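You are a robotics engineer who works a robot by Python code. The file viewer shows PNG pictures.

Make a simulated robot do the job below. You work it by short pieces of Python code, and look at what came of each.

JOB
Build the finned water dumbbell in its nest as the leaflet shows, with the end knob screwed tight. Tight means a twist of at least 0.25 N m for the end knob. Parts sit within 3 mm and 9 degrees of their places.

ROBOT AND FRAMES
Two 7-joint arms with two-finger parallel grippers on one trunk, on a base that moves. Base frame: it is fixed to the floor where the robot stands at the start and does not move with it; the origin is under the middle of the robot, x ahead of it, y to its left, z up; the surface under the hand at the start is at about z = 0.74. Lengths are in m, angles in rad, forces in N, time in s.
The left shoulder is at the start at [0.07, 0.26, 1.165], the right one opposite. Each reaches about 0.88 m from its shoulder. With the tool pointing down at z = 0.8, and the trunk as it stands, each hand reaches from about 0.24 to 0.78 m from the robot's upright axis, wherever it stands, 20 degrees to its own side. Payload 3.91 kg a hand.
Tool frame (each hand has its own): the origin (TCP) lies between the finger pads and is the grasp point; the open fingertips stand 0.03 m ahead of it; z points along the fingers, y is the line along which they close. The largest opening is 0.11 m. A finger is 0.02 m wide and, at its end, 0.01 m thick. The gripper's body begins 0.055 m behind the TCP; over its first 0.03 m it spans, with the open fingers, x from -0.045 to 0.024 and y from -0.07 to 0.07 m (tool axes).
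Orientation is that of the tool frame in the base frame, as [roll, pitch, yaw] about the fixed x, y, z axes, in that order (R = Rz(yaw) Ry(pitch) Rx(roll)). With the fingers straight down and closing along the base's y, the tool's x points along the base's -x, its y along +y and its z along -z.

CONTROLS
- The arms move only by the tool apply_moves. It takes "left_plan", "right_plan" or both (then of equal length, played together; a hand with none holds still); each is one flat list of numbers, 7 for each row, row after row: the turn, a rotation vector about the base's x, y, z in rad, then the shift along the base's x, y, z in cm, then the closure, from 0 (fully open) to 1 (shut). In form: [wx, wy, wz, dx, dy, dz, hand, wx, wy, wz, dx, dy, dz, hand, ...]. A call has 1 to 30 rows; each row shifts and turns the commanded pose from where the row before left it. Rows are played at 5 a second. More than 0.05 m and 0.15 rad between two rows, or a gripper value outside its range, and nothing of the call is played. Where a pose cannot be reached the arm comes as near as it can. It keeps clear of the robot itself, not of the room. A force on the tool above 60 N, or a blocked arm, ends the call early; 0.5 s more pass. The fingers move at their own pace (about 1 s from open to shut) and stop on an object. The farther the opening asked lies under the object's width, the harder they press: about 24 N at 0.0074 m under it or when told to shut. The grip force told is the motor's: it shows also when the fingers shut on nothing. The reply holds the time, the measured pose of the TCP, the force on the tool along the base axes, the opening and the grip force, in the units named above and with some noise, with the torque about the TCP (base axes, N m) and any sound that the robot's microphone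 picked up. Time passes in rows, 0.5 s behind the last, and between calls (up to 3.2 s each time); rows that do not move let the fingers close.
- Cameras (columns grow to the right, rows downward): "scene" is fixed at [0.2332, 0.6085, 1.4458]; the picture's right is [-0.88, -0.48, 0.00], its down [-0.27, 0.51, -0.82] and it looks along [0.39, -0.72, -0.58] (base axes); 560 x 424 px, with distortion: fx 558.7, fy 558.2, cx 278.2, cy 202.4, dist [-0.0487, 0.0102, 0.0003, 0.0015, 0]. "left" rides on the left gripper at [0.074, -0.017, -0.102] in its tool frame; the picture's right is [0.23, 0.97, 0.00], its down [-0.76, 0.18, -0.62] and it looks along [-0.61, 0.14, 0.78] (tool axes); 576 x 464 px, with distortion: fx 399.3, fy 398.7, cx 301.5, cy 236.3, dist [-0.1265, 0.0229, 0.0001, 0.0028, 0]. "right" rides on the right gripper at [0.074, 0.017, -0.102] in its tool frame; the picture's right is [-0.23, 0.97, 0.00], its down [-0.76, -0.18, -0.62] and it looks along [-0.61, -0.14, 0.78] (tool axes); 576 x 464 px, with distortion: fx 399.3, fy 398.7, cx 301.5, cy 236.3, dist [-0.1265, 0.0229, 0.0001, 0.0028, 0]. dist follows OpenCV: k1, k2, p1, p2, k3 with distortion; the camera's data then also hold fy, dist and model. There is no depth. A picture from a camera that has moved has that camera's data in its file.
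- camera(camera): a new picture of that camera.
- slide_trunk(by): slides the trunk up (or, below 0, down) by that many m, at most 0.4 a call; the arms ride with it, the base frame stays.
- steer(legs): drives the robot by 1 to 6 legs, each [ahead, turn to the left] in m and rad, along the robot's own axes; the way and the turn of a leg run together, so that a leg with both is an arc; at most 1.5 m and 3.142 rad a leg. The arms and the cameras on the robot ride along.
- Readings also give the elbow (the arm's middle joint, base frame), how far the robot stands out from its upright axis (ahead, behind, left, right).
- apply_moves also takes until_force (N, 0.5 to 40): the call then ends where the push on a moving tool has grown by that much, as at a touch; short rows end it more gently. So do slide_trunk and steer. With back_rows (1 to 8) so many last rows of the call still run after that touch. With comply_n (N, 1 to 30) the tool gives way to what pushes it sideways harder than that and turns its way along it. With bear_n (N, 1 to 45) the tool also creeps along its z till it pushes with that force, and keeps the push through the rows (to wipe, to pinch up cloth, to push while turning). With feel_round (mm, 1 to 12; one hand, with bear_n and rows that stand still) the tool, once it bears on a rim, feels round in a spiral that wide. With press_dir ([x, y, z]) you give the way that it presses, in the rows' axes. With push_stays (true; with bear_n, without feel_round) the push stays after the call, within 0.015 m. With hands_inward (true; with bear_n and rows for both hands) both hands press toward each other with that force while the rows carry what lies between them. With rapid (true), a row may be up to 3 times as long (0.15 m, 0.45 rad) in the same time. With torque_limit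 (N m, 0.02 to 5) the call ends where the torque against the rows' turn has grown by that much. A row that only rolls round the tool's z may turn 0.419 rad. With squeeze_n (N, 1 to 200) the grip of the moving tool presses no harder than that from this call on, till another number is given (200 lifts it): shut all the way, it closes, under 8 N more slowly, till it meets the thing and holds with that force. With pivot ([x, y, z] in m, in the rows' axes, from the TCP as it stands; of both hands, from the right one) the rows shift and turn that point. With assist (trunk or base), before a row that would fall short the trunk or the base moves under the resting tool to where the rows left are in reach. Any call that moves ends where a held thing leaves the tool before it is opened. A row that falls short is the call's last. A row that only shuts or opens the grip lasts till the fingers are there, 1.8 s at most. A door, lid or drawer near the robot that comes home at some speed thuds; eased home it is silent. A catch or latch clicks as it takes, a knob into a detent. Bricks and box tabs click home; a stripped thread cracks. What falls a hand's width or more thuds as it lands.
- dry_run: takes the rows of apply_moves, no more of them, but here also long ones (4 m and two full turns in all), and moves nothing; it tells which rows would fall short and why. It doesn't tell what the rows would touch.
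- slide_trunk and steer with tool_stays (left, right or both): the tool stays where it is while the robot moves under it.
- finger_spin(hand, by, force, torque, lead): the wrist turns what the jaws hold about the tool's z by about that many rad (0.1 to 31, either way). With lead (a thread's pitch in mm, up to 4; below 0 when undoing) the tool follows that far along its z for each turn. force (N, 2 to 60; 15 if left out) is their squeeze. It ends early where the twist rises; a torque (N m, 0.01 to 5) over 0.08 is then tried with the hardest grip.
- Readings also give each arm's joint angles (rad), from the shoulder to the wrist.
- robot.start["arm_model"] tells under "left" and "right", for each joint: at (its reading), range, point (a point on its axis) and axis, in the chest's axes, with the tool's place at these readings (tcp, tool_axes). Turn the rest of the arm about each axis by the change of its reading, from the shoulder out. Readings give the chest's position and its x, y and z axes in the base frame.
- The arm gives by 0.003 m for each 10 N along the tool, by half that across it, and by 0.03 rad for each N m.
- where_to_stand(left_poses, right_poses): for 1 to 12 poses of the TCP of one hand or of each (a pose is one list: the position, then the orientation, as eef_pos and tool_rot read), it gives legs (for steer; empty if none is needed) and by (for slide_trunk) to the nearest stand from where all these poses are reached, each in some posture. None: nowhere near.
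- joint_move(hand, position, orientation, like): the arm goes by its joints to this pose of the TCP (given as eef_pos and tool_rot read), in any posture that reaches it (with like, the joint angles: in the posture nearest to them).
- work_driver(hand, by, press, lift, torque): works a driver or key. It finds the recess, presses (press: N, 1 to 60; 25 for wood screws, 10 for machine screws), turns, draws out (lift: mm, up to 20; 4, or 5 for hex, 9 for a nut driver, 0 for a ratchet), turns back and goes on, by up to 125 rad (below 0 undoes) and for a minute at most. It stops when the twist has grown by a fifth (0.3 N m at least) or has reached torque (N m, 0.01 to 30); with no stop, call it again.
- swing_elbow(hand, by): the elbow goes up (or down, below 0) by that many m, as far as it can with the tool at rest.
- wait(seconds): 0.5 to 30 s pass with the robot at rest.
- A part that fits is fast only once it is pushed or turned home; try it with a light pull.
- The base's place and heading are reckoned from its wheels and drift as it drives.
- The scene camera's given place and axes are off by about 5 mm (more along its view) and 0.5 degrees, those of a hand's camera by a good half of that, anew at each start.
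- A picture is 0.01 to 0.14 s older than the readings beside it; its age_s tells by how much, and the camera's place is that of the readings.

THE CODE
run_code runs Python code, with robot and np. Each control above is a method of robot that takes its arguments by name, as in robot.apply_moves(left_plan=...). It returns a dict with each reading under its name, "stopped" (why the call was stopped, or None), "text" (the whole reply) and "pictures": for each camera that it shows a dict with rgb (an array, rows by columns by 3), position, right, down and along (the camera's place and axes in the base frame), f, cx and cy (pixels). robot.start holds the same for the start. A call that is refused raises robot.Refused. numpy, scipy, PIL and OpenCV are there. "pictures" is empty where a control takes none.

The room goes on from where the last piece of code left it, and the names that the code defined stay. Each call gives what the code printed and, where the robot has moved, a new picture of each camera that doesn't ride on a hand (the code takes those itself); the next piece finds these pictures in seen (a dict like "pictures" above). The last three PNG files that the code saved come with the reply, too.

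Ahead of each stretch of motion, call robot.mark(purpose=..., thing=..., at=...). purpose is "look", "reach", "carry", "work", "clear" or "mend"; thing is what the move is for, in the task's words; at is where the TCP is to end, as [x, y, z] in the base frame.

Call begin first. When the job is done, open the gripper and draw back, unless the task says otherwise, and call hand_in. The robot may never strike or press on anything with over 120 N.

Request:
begin()

```text
The code runs in /workdir/runs/start0.
clock: 0.0
left_eef_pos: [0.4575, -0.012, 1.1248]
left_tool_rot: [3.141, 0.002, 3.141]
left_contact_force: [1.2, -0.1, 0.4]
left_torque: [-0.02, 0.0, 0.01]
left_width: 0.1101
left_finger_force: 0.0
left_joint angles: [2.334, -0.035, -1.887, 1.637, -1.164, 0.738, -3.011]
left_elbow: [0.3488, 0.2186, 1.4188]
right_eef_pos: [0.3752, -0.511, 1.1463]
right_tool_rot: [3.141, 0.0, -3.141]
right_contact_force: [-0.8, -0.1, 0.6]
right_torque: [-0.01, 0.01, 0.0]
right_width: 0.1101
right_finger_force: 0.1
right_joint angles: [-0.112, 2.276, 0.248, 1.923, -1.377, 0.682, 2.124]
right_elbow: [0.1273, -0.5432, 1.4116]
trunk travel left (down, up): [-0.675, 0.265]
robot x, y, heading: [-0.0004, 0.0022, 0.002]
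stands out: [0.505, 0.284, 0.323, 0.626]
chest position: [-0.0005, 0.0006, 1.1645]
chest axes: [[1.0, 0.0, -0.0001], [0.0, 1.0, 0.0002], [0.0001, -0.0002, 1.0]]
at 0 s; pictures: scene
```

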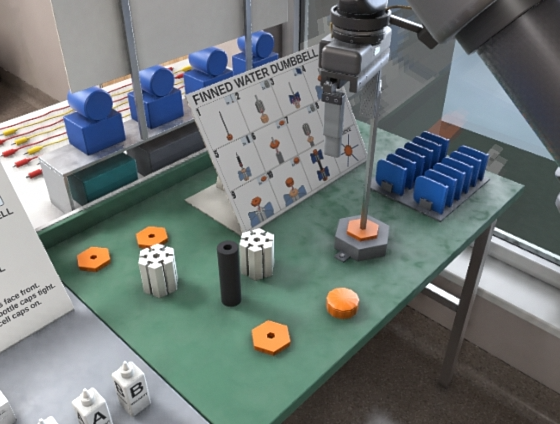

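```python
from PIL import Image
import cv2, json
print(robot.start.keys())
print(robot.start['text'])
print(robot.start['arm_model'])
P={}
for c in ['scene','left','right']:
    r=robot.camera(camera=c)
    p=r['pictures'][c]; P[c]=p
    print(c,{k:v for k,v in p.items() if k!='rgb'})
    im=Image.fromarray(p['rgb']); im=im.resize((im.width*2,im.height*2),Image.LANCZOS); im.save(f'{c}0.png')
print(r.keys())
```

```text
dict_keys(['stopped', 'text', 'clock', 'left_eef_pos', 'left_tool_rot', 'left_contact_force', 'left_torque', 'left_width', 'left_finger_force', 'left_joint angles', 'left_elbow', 'right_eef_pos', 'right_tool_rot', 'right_contact_force', 'right_torque', 'right_width', 'right_finger_force', 'right_joint angles', 'right_elbow', 'trunk travel left (down, up)', 'robot x, y, heading', 'stands out', 'chest position', 'chest axes', 'pictures', 'arm_model'])
clock: 0.0
left_eef_pos: [0.4575, -0.012, 1.1248]
left_tool_rot: [3.141, 0.002, 3.141]
left_contact_force: [1.2, -0.1, 0.4]
left_torque: [-0.02, 0.0, 0.01]
left_width: 0.1101
left_finger_force: 0.0
left_joint angles: [2.334, -0.035, -1.887, 1.637, -1.164, 0.738, -3.011]
left_elbow: [0.3488, 0.2186, 1.4188]
right_eef_pos: [0.3752, -0.511, 1.1463]
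right_tool_rot: [3.141, 0.0, -3.141]
right_contact_force: [-0.8, -0.1, 0.6]
right_torque: [-0.01, 0.01, 0.0]
right_width: 0.1101
right_finger_force: 0.1
right_joint angles: [-0.112, 2.276, 0.248, 1.923, -1.377, 0.682, 2.124]
right_elbow: [0.1273, -0.5432, 1.4116]
trunk travel left (down, up): [-0.675, 0.265]
robot x, y, heading: [-0.0004, 0.0022, 0.002]
stands out: [0.505, 0.284, 0.323, 0.626]
chest position: [-0.0005, 0.0006, 1.1645]
chest axes: [[1.0, 0.0, -0.0001], [0.0, 1.0, 0.0002], [0.0001, -0.0002, 1.0]]
{'left': {'at': [2.33333, -0.03456, -1.88688, 1.63677, -1.16483, 0.73775, -3.00999], 'range': [[-1.15192, 2.96706], [-0.40143, 2.56563], [-2.56563, 2.56563], [0.03491, 2.51327], [-1.46608, 1.46608], [-2.00713, 2.00713], [-3.00197, 3.00197]], 'point': [[0.0698, 0.1881, 0.0], [0.0698, 0.2604, 0.0], [0.1519, 0.2565, 0.0784], [0.3492, 0.218, 0.2536], [0.4051, -0.0045, 0.2067], [0.4568, -0.0113, 0.1493], [0.4568, -0.0113, 0.0943]], 'axis': [[0.0, -1.0, 0.0002], [-0.6908, 0.0002, 0.723], [-0.7226, 0.0343, -0.6904], [0.6643, 0.3106, -0.6798], [-0.7336, 0.0969, -0.6726], [0.1309, 0.9914, 0.0], [0.0, 0.0, 1.0]], 'slides': [False, False, False, False, False, False, False], 'tcp': [0.4568, -0.0113, -0.0407], 'tool_axes': [[-1.0, -0.0003, 0.0], [-0.0003, 1.0, 0.0], [0.0, 0.0, -1.0]]}, 'right': {'at': [-0.111, 2.27556, 0.24714, 1.92283, -1.37741, 0.68277, 2.12354], 'range': [[-1.15192, 2.96706], [-0.40143, 2.56563], [-2.56563, 2.56563], [0.03491, 2.51327], [-1.46608, 1.46608], [-2.00713, 2.00713], [-3.00197, 3.00197]], 'point': [[0.0698, -0.1875, 0.0001], [0.0698, -0.2599, 0.0001], [0.078, -0.3463, 0.0733], [0.1275, -0.5432, 0.2463], [0.3488, -0.4682, 0.2313], [0.3745, -0.5099, 0.1711], [0.3745, -0.5099, 0.1161]], 'axis': [[0.0, -1.0, 0.0002], [-0.9939, 0.0, 0.1107], [0.0717,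 -0.7616, 0.6441], [-0.1613, 0.6284, 0.761], [0.4066, -0.6603, 0.6314], [0.8515, 0.5244, 0.0], [0.0003, -0.0005, -1.0]], 'slides': [False, False, False, False, False, False, False], 'tcp': [0.3745, -0.51, -0.0189], 'tool_axes': [[-1.0, 0.0008, -0.0003], [0.0008, 1.0, -0.0005], [0.0003, -0.0005, -1.0]]}}
scene {'position': array([0.2332, 0.6085, 1.4458]), 'right': array([-0.8798, -0.4754,  0.    ]), 'down': array([-0.2745,  0.508 , -0.8165]), 'along': array([ 0.3882, -0.7183, -0.5774]), 'f': 558.7, 'cx': 278.2, 'cy': 202.4, 'fy': 558.2, 'dist': array([-0.0487,  0.0102,  0.0003,  0.0015,  0.    ]), 'model': 'radial', 'age_s': 0.053}
left {'position': array([ 0.3846, -0.0287,  1.2269]), 'right': array([-0.228 ,  0.9737, -0.    ]), 'down': array([0.7613, 0.1782, 0.6235]), 'along': array([ 0.6071,  0.1421, -0.7818]), 'f': 399.3, 'cx': 301.5, 'cy': 236.3, 'fy': 398.7, 'dist': array([-1.265e-01,  2.290e-02,  1.000e-04,  2.800e-03,  0.000e+00]), 'model': 'radial', 'age_s': 0.04}
right {'position': array([ 0.301 , -0.4937,  1.2476]), 'right': array([ 2.267e-01,  9.740e-01, -8.000e-04]), 'down': array([ 0.7618, -0.1768,  0.6233]), 'along': array([ 0.6069, -0.1419, -0.7821]), 'f': 399.3, 'cx': 301.5, 'cy': 236.3, 'fy': 398.7, 'dist': array([-1.265e-01,  2.290e-02,  1.000e-04,  2.800e-03,  0.000e+00]), 'model': 'radial', 'age_s': 0.052}
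dict_keys(['stopped', 'text', 'taken', 'pictures'])
at 0 s; pictures: scene0.png, left0.png, right0.png
```

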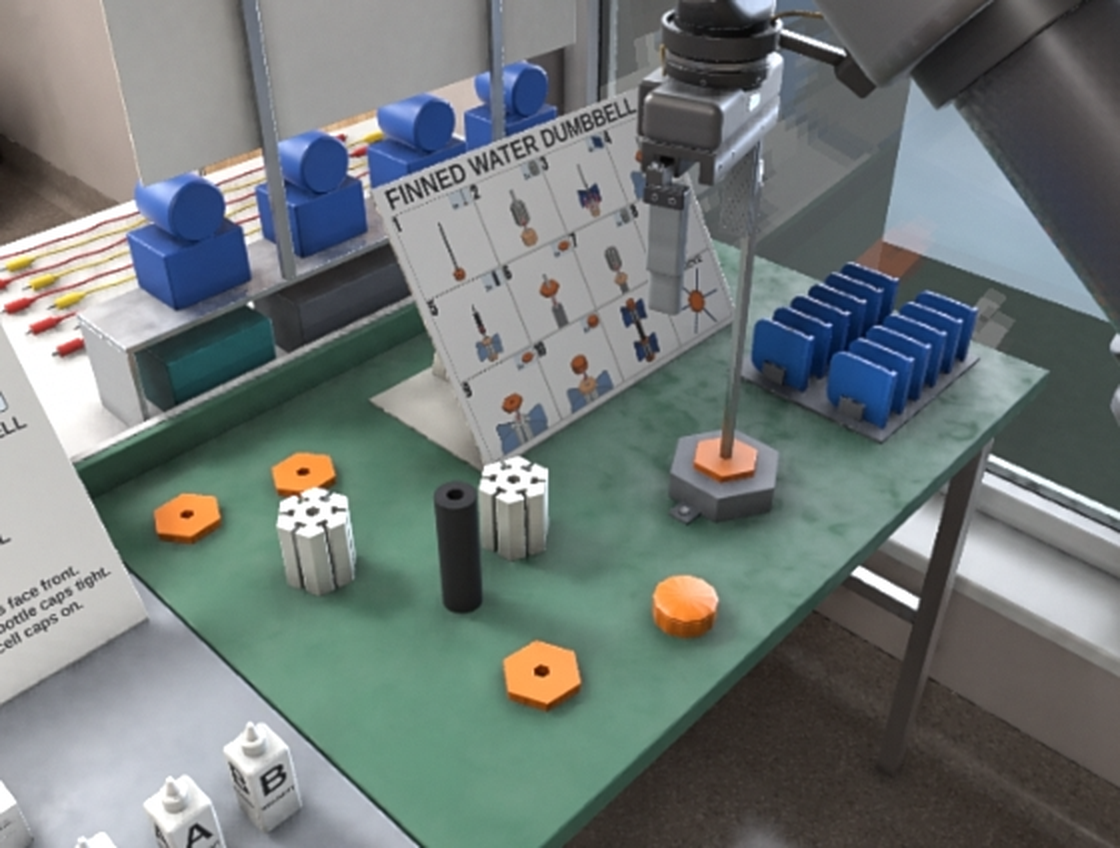

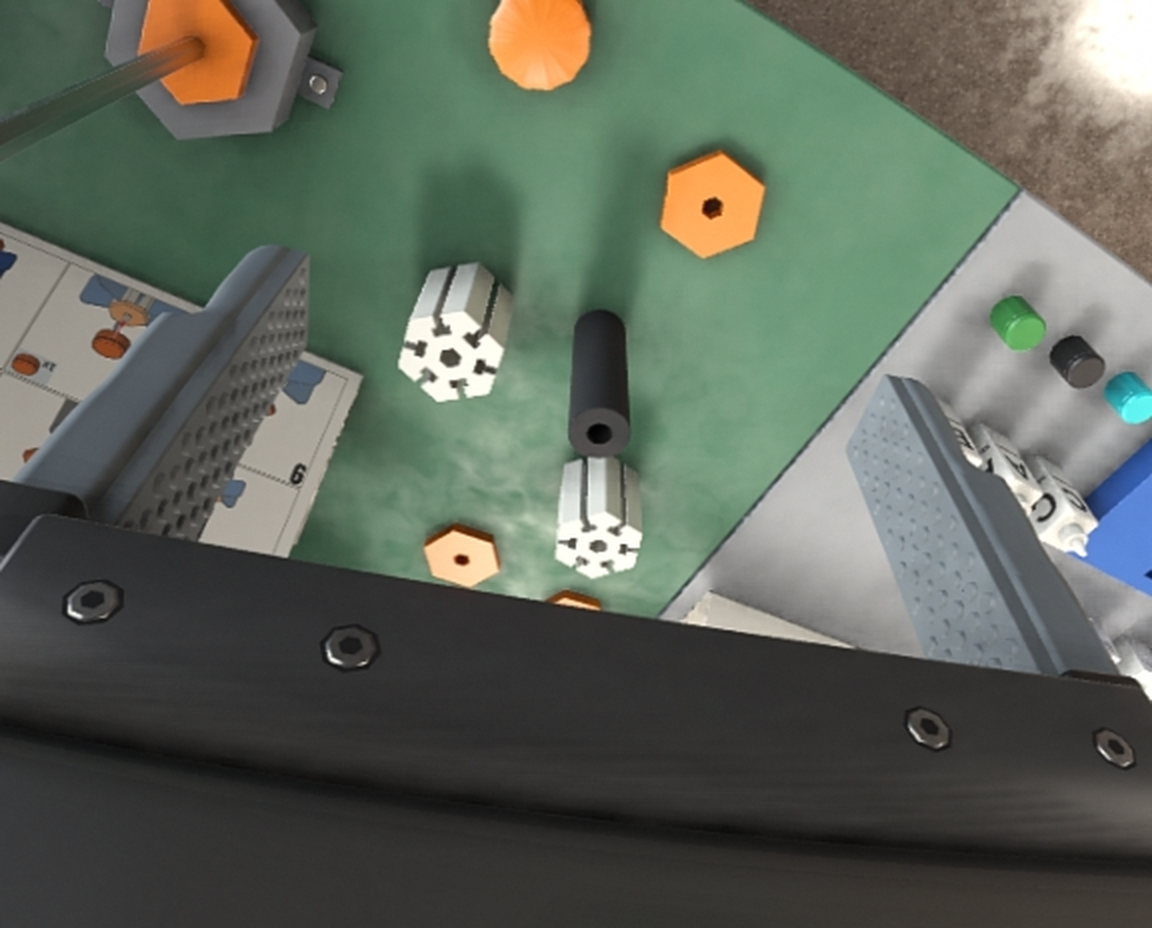

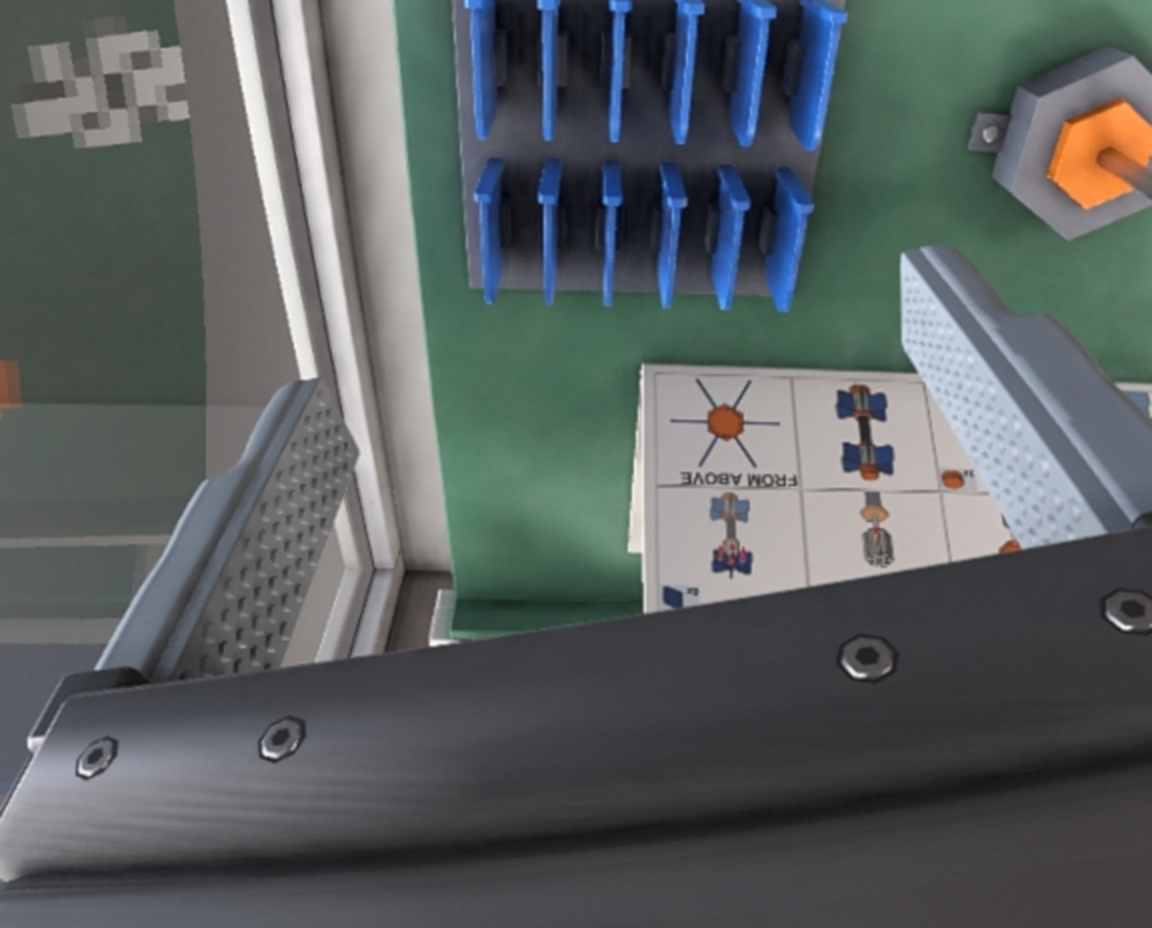

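```python
def grab(c,n=6):
    acc=0
    ps=[]
    for i in range(n):
        p=robot.camera(camera=c)['pictures'][c]; ps.append(p)
    q=dict(ps[-1]); q['rgb']=np.mean([p['rgb'].astype(np.float32) for p in ps],0)
    for k in ['position','right','down','along']:
        q[k]=np.mean([p[k] for p in ps],0)
    return q
def crop(p,x0,y0,x1,y1,s,name,rot=0):
    im=Image.fromarray(np.clip(p['rgb'],0,255).astype(np.uint8)).crop((x0,y0,x1,y1))
    im=im.resize((int((x1-x0)*s),int((y1-y0)*s)),Image.BICUBIC)
    if rot: im=im.rotate(rot,expand=True)
    im.save(name)
S0=grab('scene',12); L0=grab('left',8); R0=grab('right',8)
src=np.float32([[186,95],[335,42],[368,152],[243,231]])
dst=np.float32([[0,0],[1400,0],[1400,1100],[0,1100]])
H=cv2.getPerspectiveTransform(src,dst)
w=cv2.warpPerspective(S0['rgb'],H,(1400,1100),flags=cv2.INTER_CUBIC)
Image.fromarray(np.clip(w,0,255).astype(np.uint8)).save('a.png')
crop(S0,180,35,380,240,6,'b.png')
crop(R0,310,170,520,310,6,'c.png',180)
```

```text
at 0 s; pictures: a.png, b.png, c.png
```

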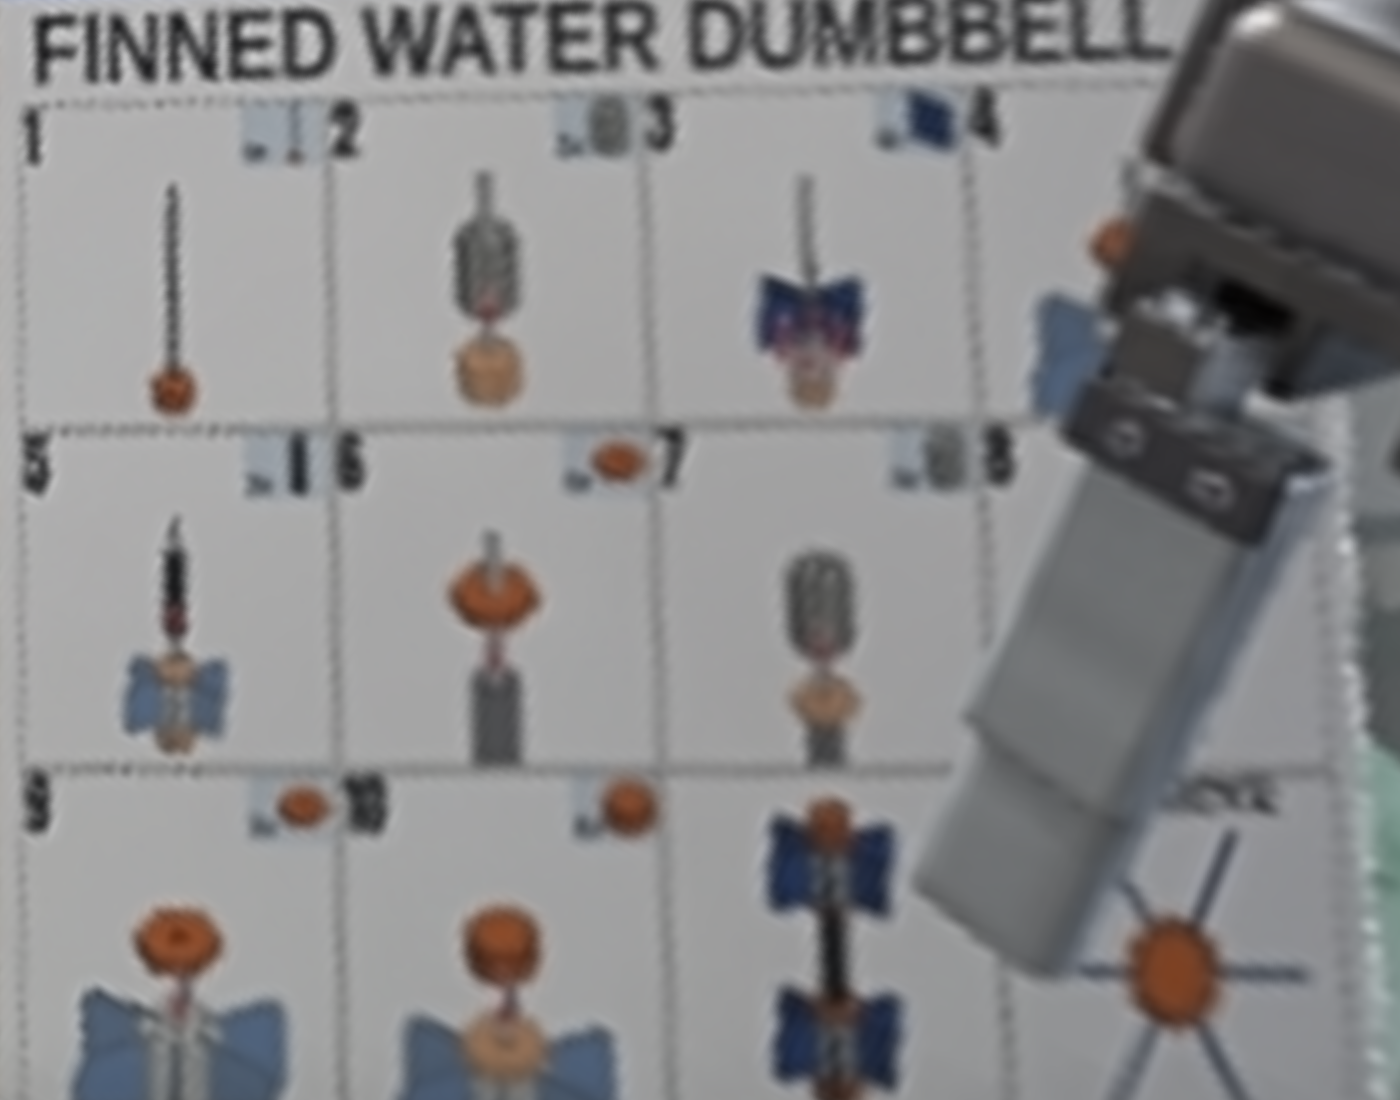

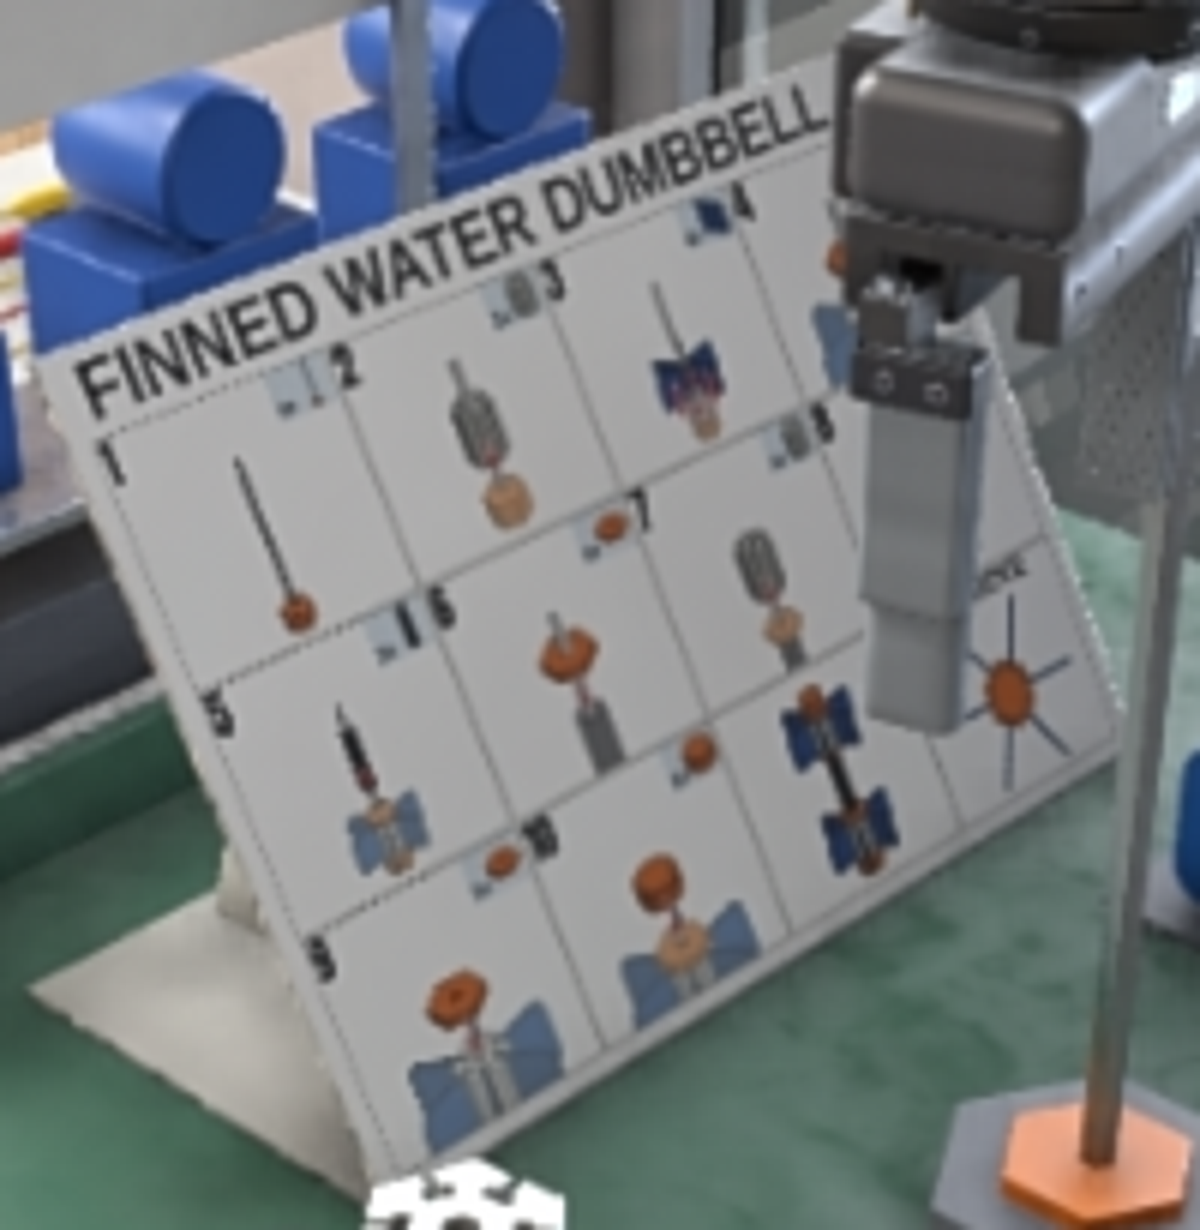

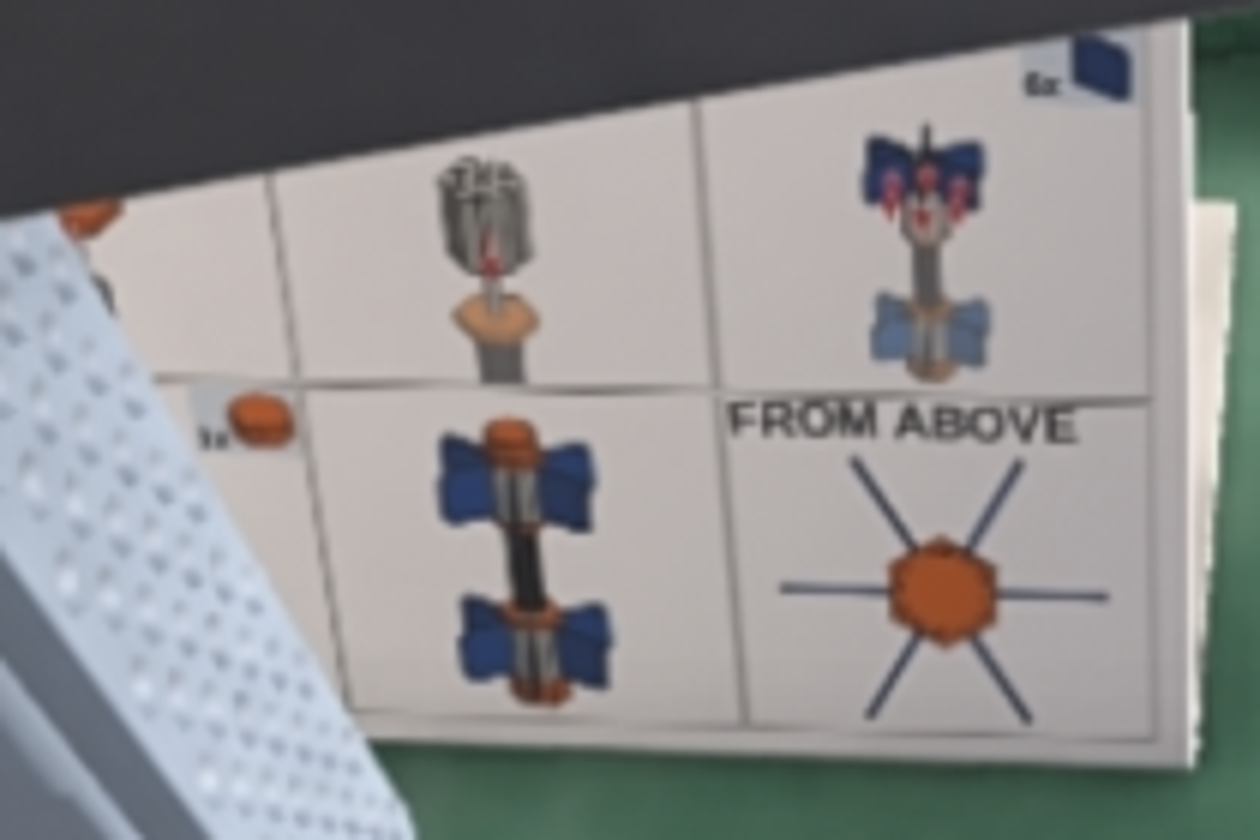

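```python
from scipy.spatial.transform import Rotation as Rot
from scipy.optimize import least_squares
np.set_printoptions(precision=4,suppress=True,linewidth=150)
def Kof(p): return np.array([[p['f'],0,p['cx']],[0,p['fy'],p['cy']],[0,0,1.]])
def Rof(p):
    M=np.array([p['right'],p['down'],p['along']]).T
    u,s,vt=np.linalg.svd(M); return u@vt
def ray(p,uv):
    n=cv2.undistortPointsIter(np.array(uv,float).reshape(-1,1,2),Kof(p),np.array(p['dist'],float),None,None,(3,100,1e-10)).reshape(-1,2)
    d=np.c_[n,np.ones(len(n))]@Rof(p).T
    d/=np.linalg.norm(d,axis=1)[:,None]
    return d[0] if np.ndim(uv)==1 else d
def onz(p,uv,z):
    d=ray(p,uv); o=np.array(p['position'])
    if d.ndim==1: return o+d*(z-o[2])/d[2]
    return o+d*((z-o[2])/d[:,2])[:,None]
def proj(p,X):
    X=np.array(X,float); one=X.ndim==1
    Xc=(X.reshape(-1,3)-p['position'])@Rof(p)
    x=Xc[:,0]/Xc[:,2]; y=Xc[:,1]/Xc[:,2]; k1,k2,p1,p2,k3=p['dist']
    r2=x*x+y*y; k=1+k1*r2+k2*r2*r2+k3*r2**3
    xd=x*k+2*p1*x*y+p2*(r2+2*x*x); yd=y*k+p1*(r2+2*y*y)+2*p2*x*y
    uv=np.c_[p['f']*xd+p['cx'],p['fy']*yd+p['cy']]
    return uv[0] if one else uv
def tri(obs):
    A=np.zeros((3,3));b=np.zeros(3)
    for p,uv in obs:
        d=ray(p,uv); M=np.eye(3)-np.outer(d,d); A+=M; b+=M@p['position']
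    X=np.linalg.solve(A,b)
    return X,[np.round(proj(p,X)-uv,1) for p,uv in obs]
from PIL import ImageDraw
def cropg(p,x0,y0,x1,y1,s,name,step=10,pts=None,lines=None,gamma=1.0,save=True):
    a=np.clip(p['rgb'],0,255)
    a=255*(a/255.)**gamma
    im=Image.fromarray(a.astype(np.uint8)).crop((x0,y0,x1,y1))
    im=im.resize((int((x1-x0)*s),int((y1-y0)*s)),Image.BICUBIC)
    d=ImageDraw.Draw(im)
    T=lambda u,v:((u-x0+0.5)*s,(v-y0+0.5)*s)
    if step:
        for u in range((x0//step+1)*step,x1,step):
            X=T(u,0)[0]; d.line([X,0,X,8],fill=(255,255,0)); d.text((X+2,8),str(u),fill=(255,255,0))
        for v in range((y0//step+1)*step,y1,step):
            Y=T(0,v)[1]; d.line([0,Y,8,Y],fill=(255,255,0)); d.text((10,Y-5),str(v),fill=(255,255,0))
        for u in range((x0//step+1)*step,x1,step):
            for v in range((y0//step+1)*step,y1,step):
                X,Y=T(u,v); d.rectangle([X-.5,Y-.5,X+.5,Y+.5],fill=(255,255,0))
    if pts is not None:
        for u,v in pts:
            X,Y=T(u,v); d.ellipse([X-2,Y-2,X+2,Y+2],fill=(255,0,0))
    if lines is not None:
        for L in lines:
            d.line([T(*q) for q in L],fill=(255,0,255))
    if save: im.save(name)
    return im
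cropg(L0,180,110,340,310,6,'a.png')
cropg(S0,360,110,500,230,8,'b.png',gamma=0.7)
cropg(R0,220,0,440,170,6,'c.png',gamma=0.7)
```

```text
at 0 s; pictures: a.png, b.png, c.png
```

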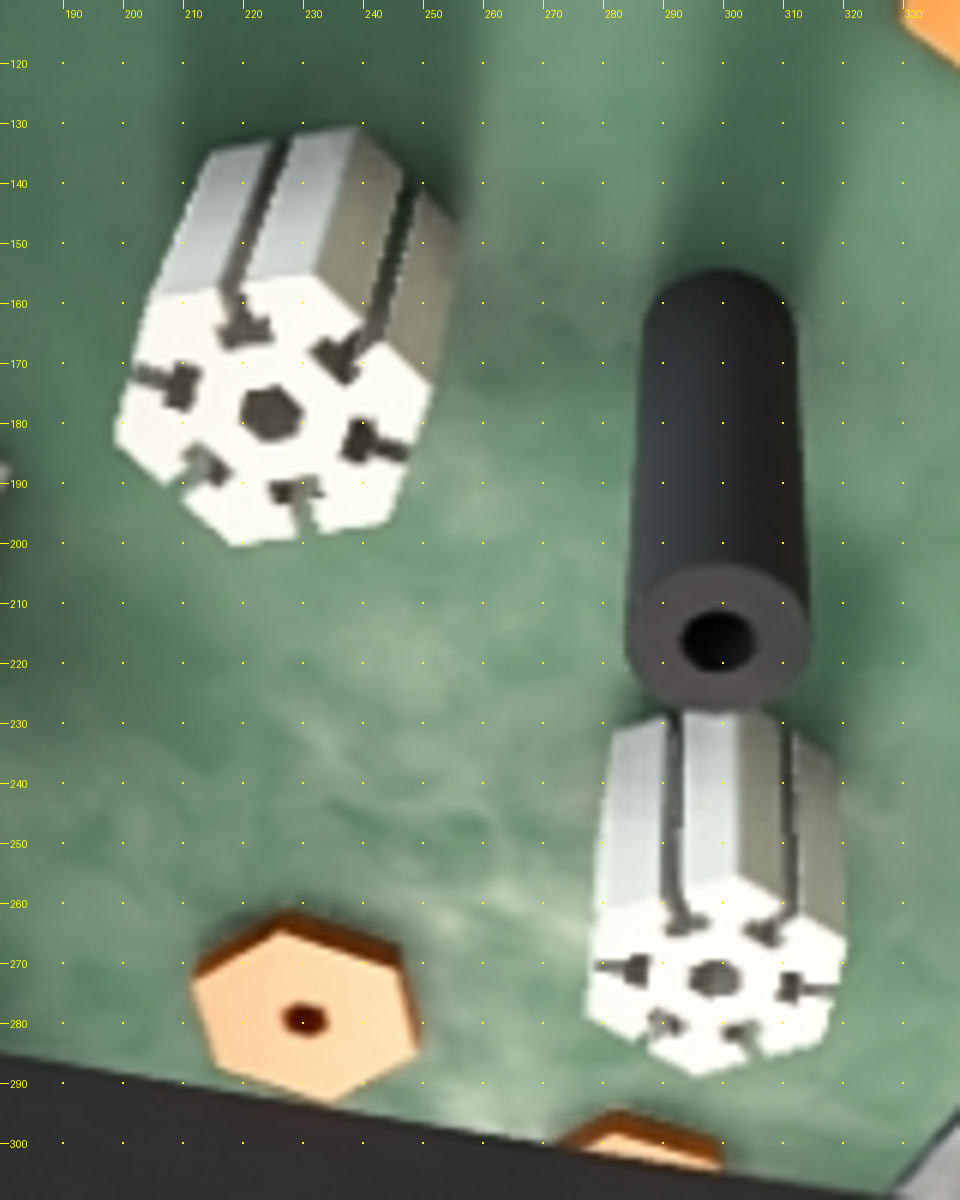

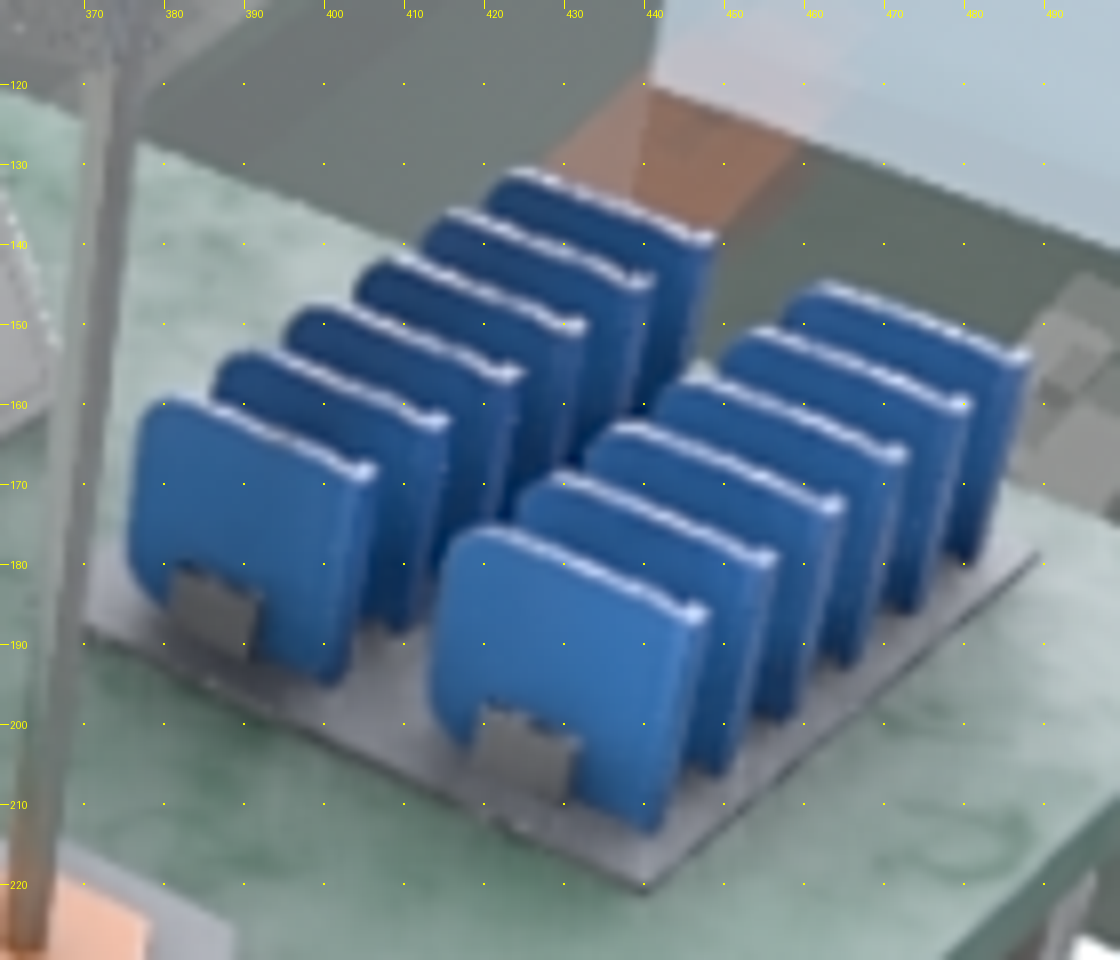

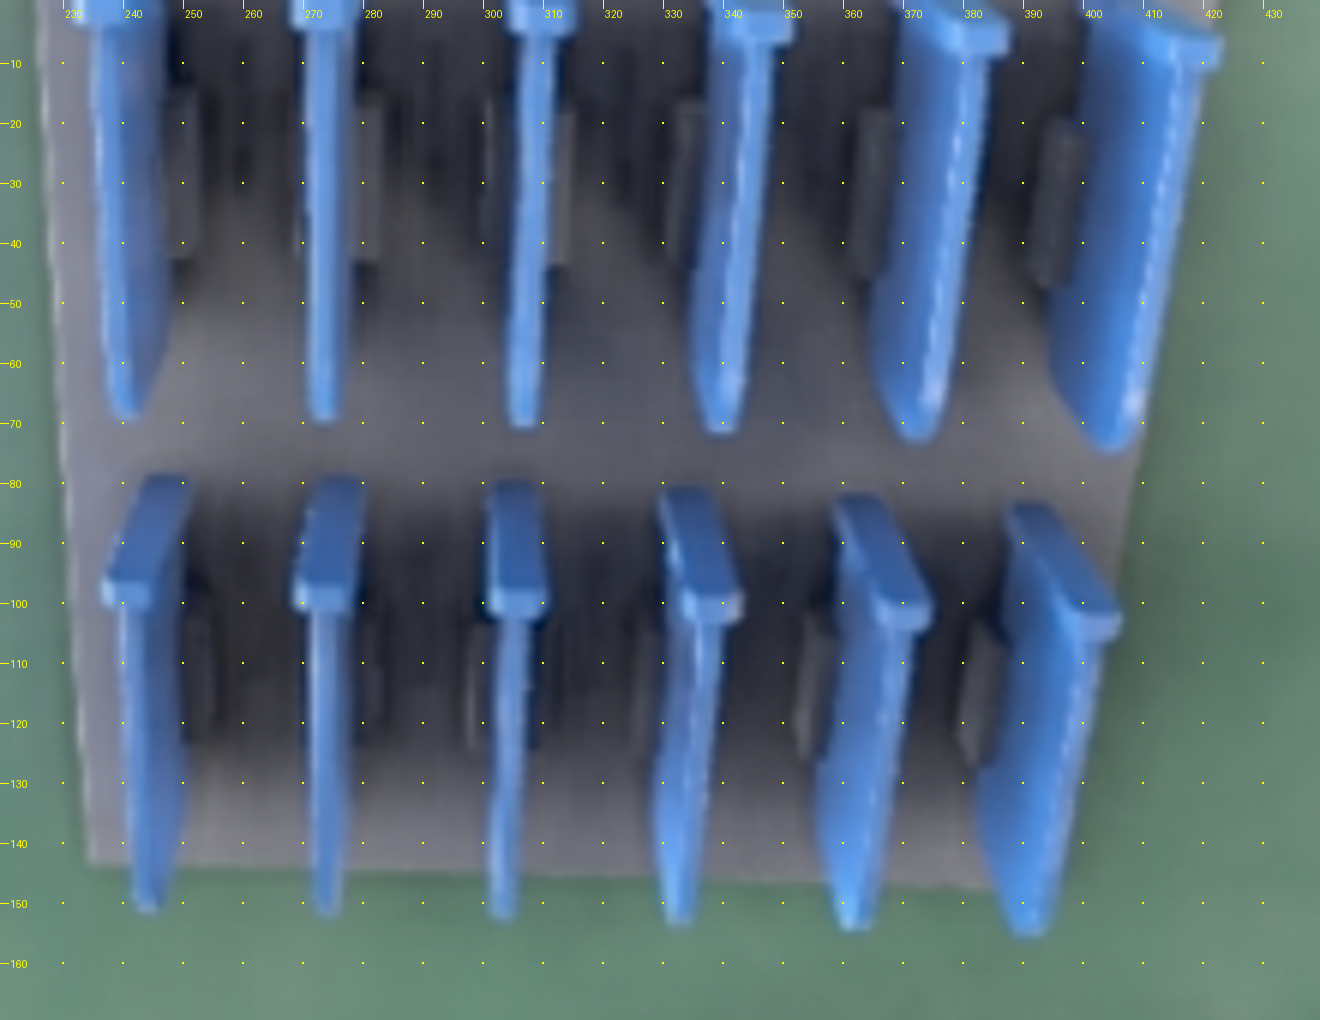

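```python
cropg(S0,60,210,310,370,5,'a.png')
cropg(S0,310,20,420,330,4,'b.png',gamma=0.7)
cropg(L0,0,0,400,140,3.5,'c.png',step=20)
```

```text
at 0 s; pictures: a.png, b.png, c.png
```

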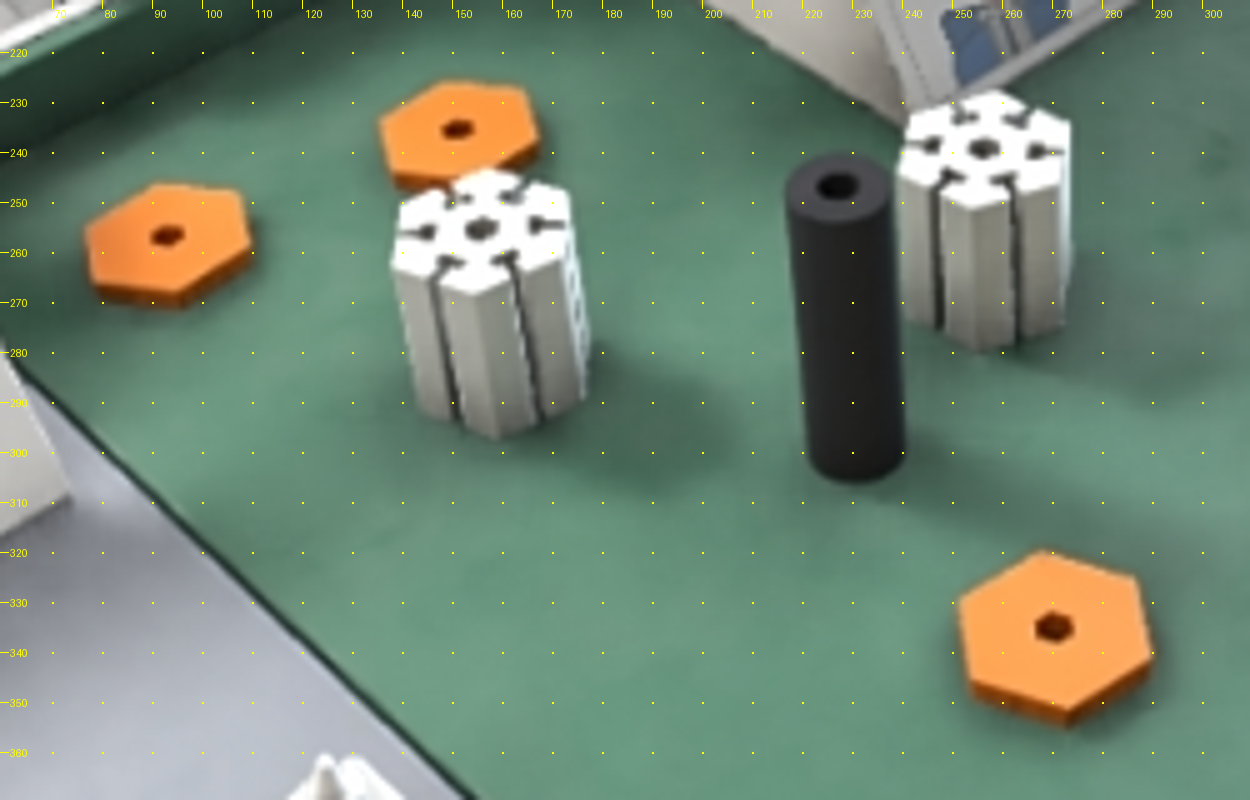

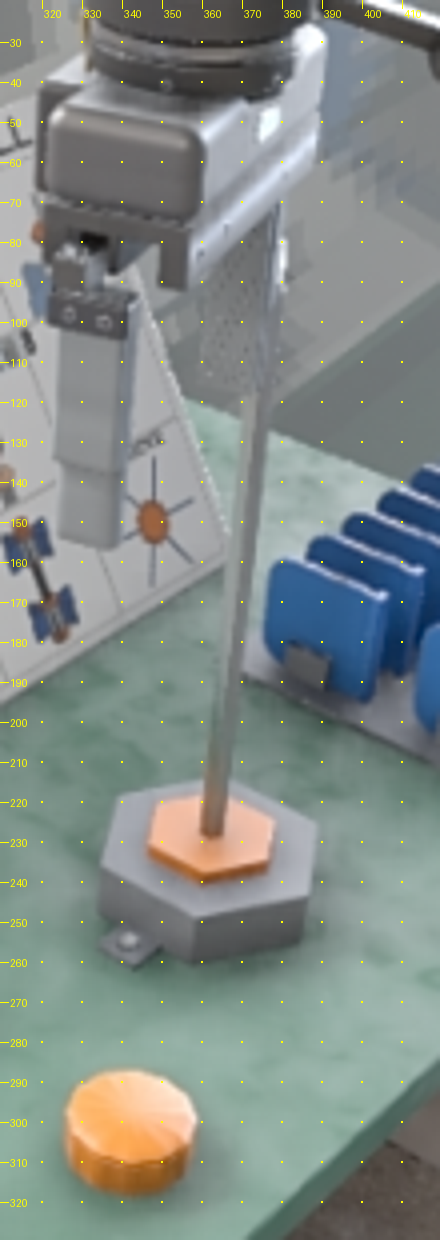

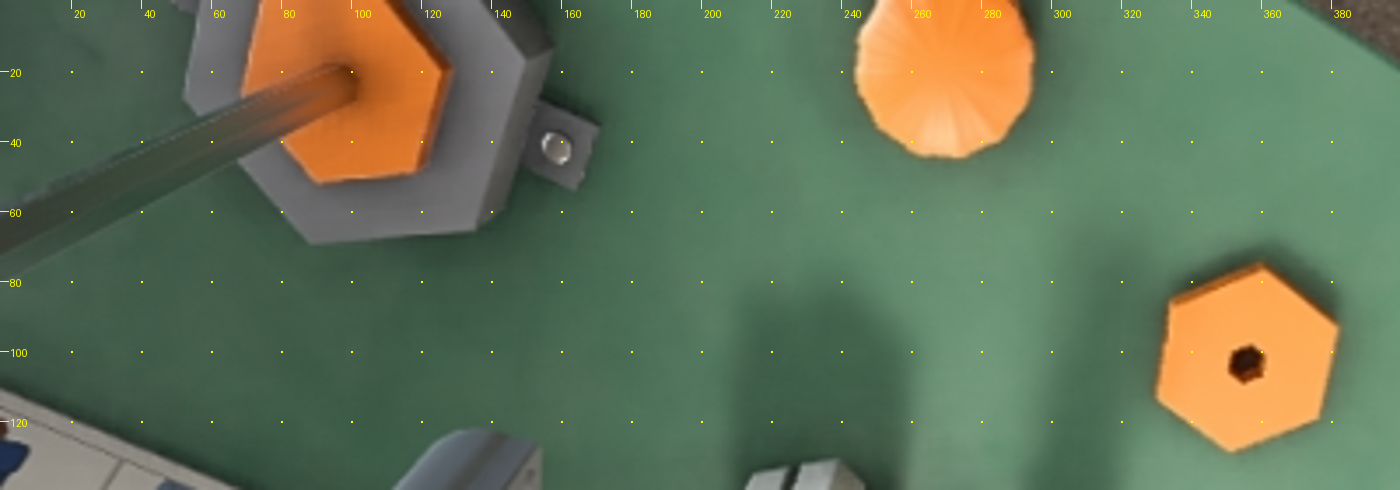

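```python
pts={'hubA':[(S0,(256.2,239.2)),(L0,(224.6,178.3))],
'hubB':[(S0,(155.8,255.3)),(L0,(298.5,272.4))],
'tube':[(S0,(227,246.6)),(L0,(299.1,216.3))],
'plate1':[(S0,(270.3,334.8)),(L0,(355.8,103.4))],
'plate2':[(S0,(151,235.3)),(L0,(230.1,279.2))],
'bolt':[(S0,(341.7,254.5)),(L0,(158.6,41.5))],
'rodbase':[(S0,(362.3,227.5)),(L0,(96.5,23.5)),(R0,(555,79))],
'knob':[(S0,(342,297.5)),(L0,(269,19))],
}
for k,o in pts.items(): print(k,*tri(o))
print(onz(S0,(93,256.6),0.748))
print('fins')
for uv in [(402.5,103.5),(370,102),(338,100.5),(305.6,99.6),(273.5,99),(240.5,98.5)]:
    print(onz(R0,uv,0.80))
print(tri([(S0,(405,168.3)),(R0,(402.5,103.5))]))
print(tri([(S0,(447.5,139.2)),(R0,(240.5,98.5))]))
print(tri([(S0,(446.5,186)),(R0,(418,8.5))]))
print(tri([(S0,(487,154)),(R0,(237,1.5))]))
cropg(R0,470,10,576,130,9,'a.png',gamma=0.7)
cropg(S0,350,100,400,160,14,'b.png',step=5)
```

```text
hubA [ 0.6422 -0.0638  0.809 ] [array([-0.2, -0.2]), array([ 0.1, -0.5])]
hubB [0.7743 0.0582 0.8089] [array([-0.2, -0.3]), array([ 0.1, -0.5])]
tube [0.642  0.0288 0.8593] [array([-0.1, -0.1]), array([ 0.1, -0.3])]
plate1 [0.5368 0.0751 0.7492] [array([-0.4, -0.2]), array([ 0.1, -0.6])]
plate2 [ 0.8727 -0.038   0.7486] [array([-0.2, -0.3]), array([ 0.1, -0.4])]
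bolt [ 0.5151 -0.1671  0.7465] [array([-0.5, -0.2]), array([-0. , -0.9])]
rodbase [ 0.4989 -0.2266  0.7773] [array([-0.4, -0.2]), array([ 0.2, -1.6]), array([-0.1,  0.7])]
knob [ 0.4636 -0.0462  0.7617] [array([-0.3, -0.1]), array([ 0. , -0.6])]
[0.9288 0.0671 0.748 ]
fins
[ 0.4838 -0.4175  0.8   ]
[ 0.4742 -0.454   0.8   ]
[ 0.4644 -0.4895  0.8   ]
[ 0.4551 -0.5253  0.8   ]
[ 0.446  -0.5607  0.8   ]
[ 0.4364 -0.5973  0.8   ]
(array([ 0.4787, -0.4197,  0.8133]), [array([0.1, 0.1]), array([0. , 0.3])])
(array([ 0.432 , -0.5942,  0.8129]), [array([-0.2, -0.1]), array([-0.1, -0.4])])
(array([ 0.3826, -0.395 ,  0.8127]), [array([-0.1, -0. ]), array([-0. , -0.1])])
(array([ 0.3359, -0.5677,  0.8133]), [array([-0.4, -0.1]), array([-0.3, -0.8])])
at 0 s; pictures: a.png, b.png
```

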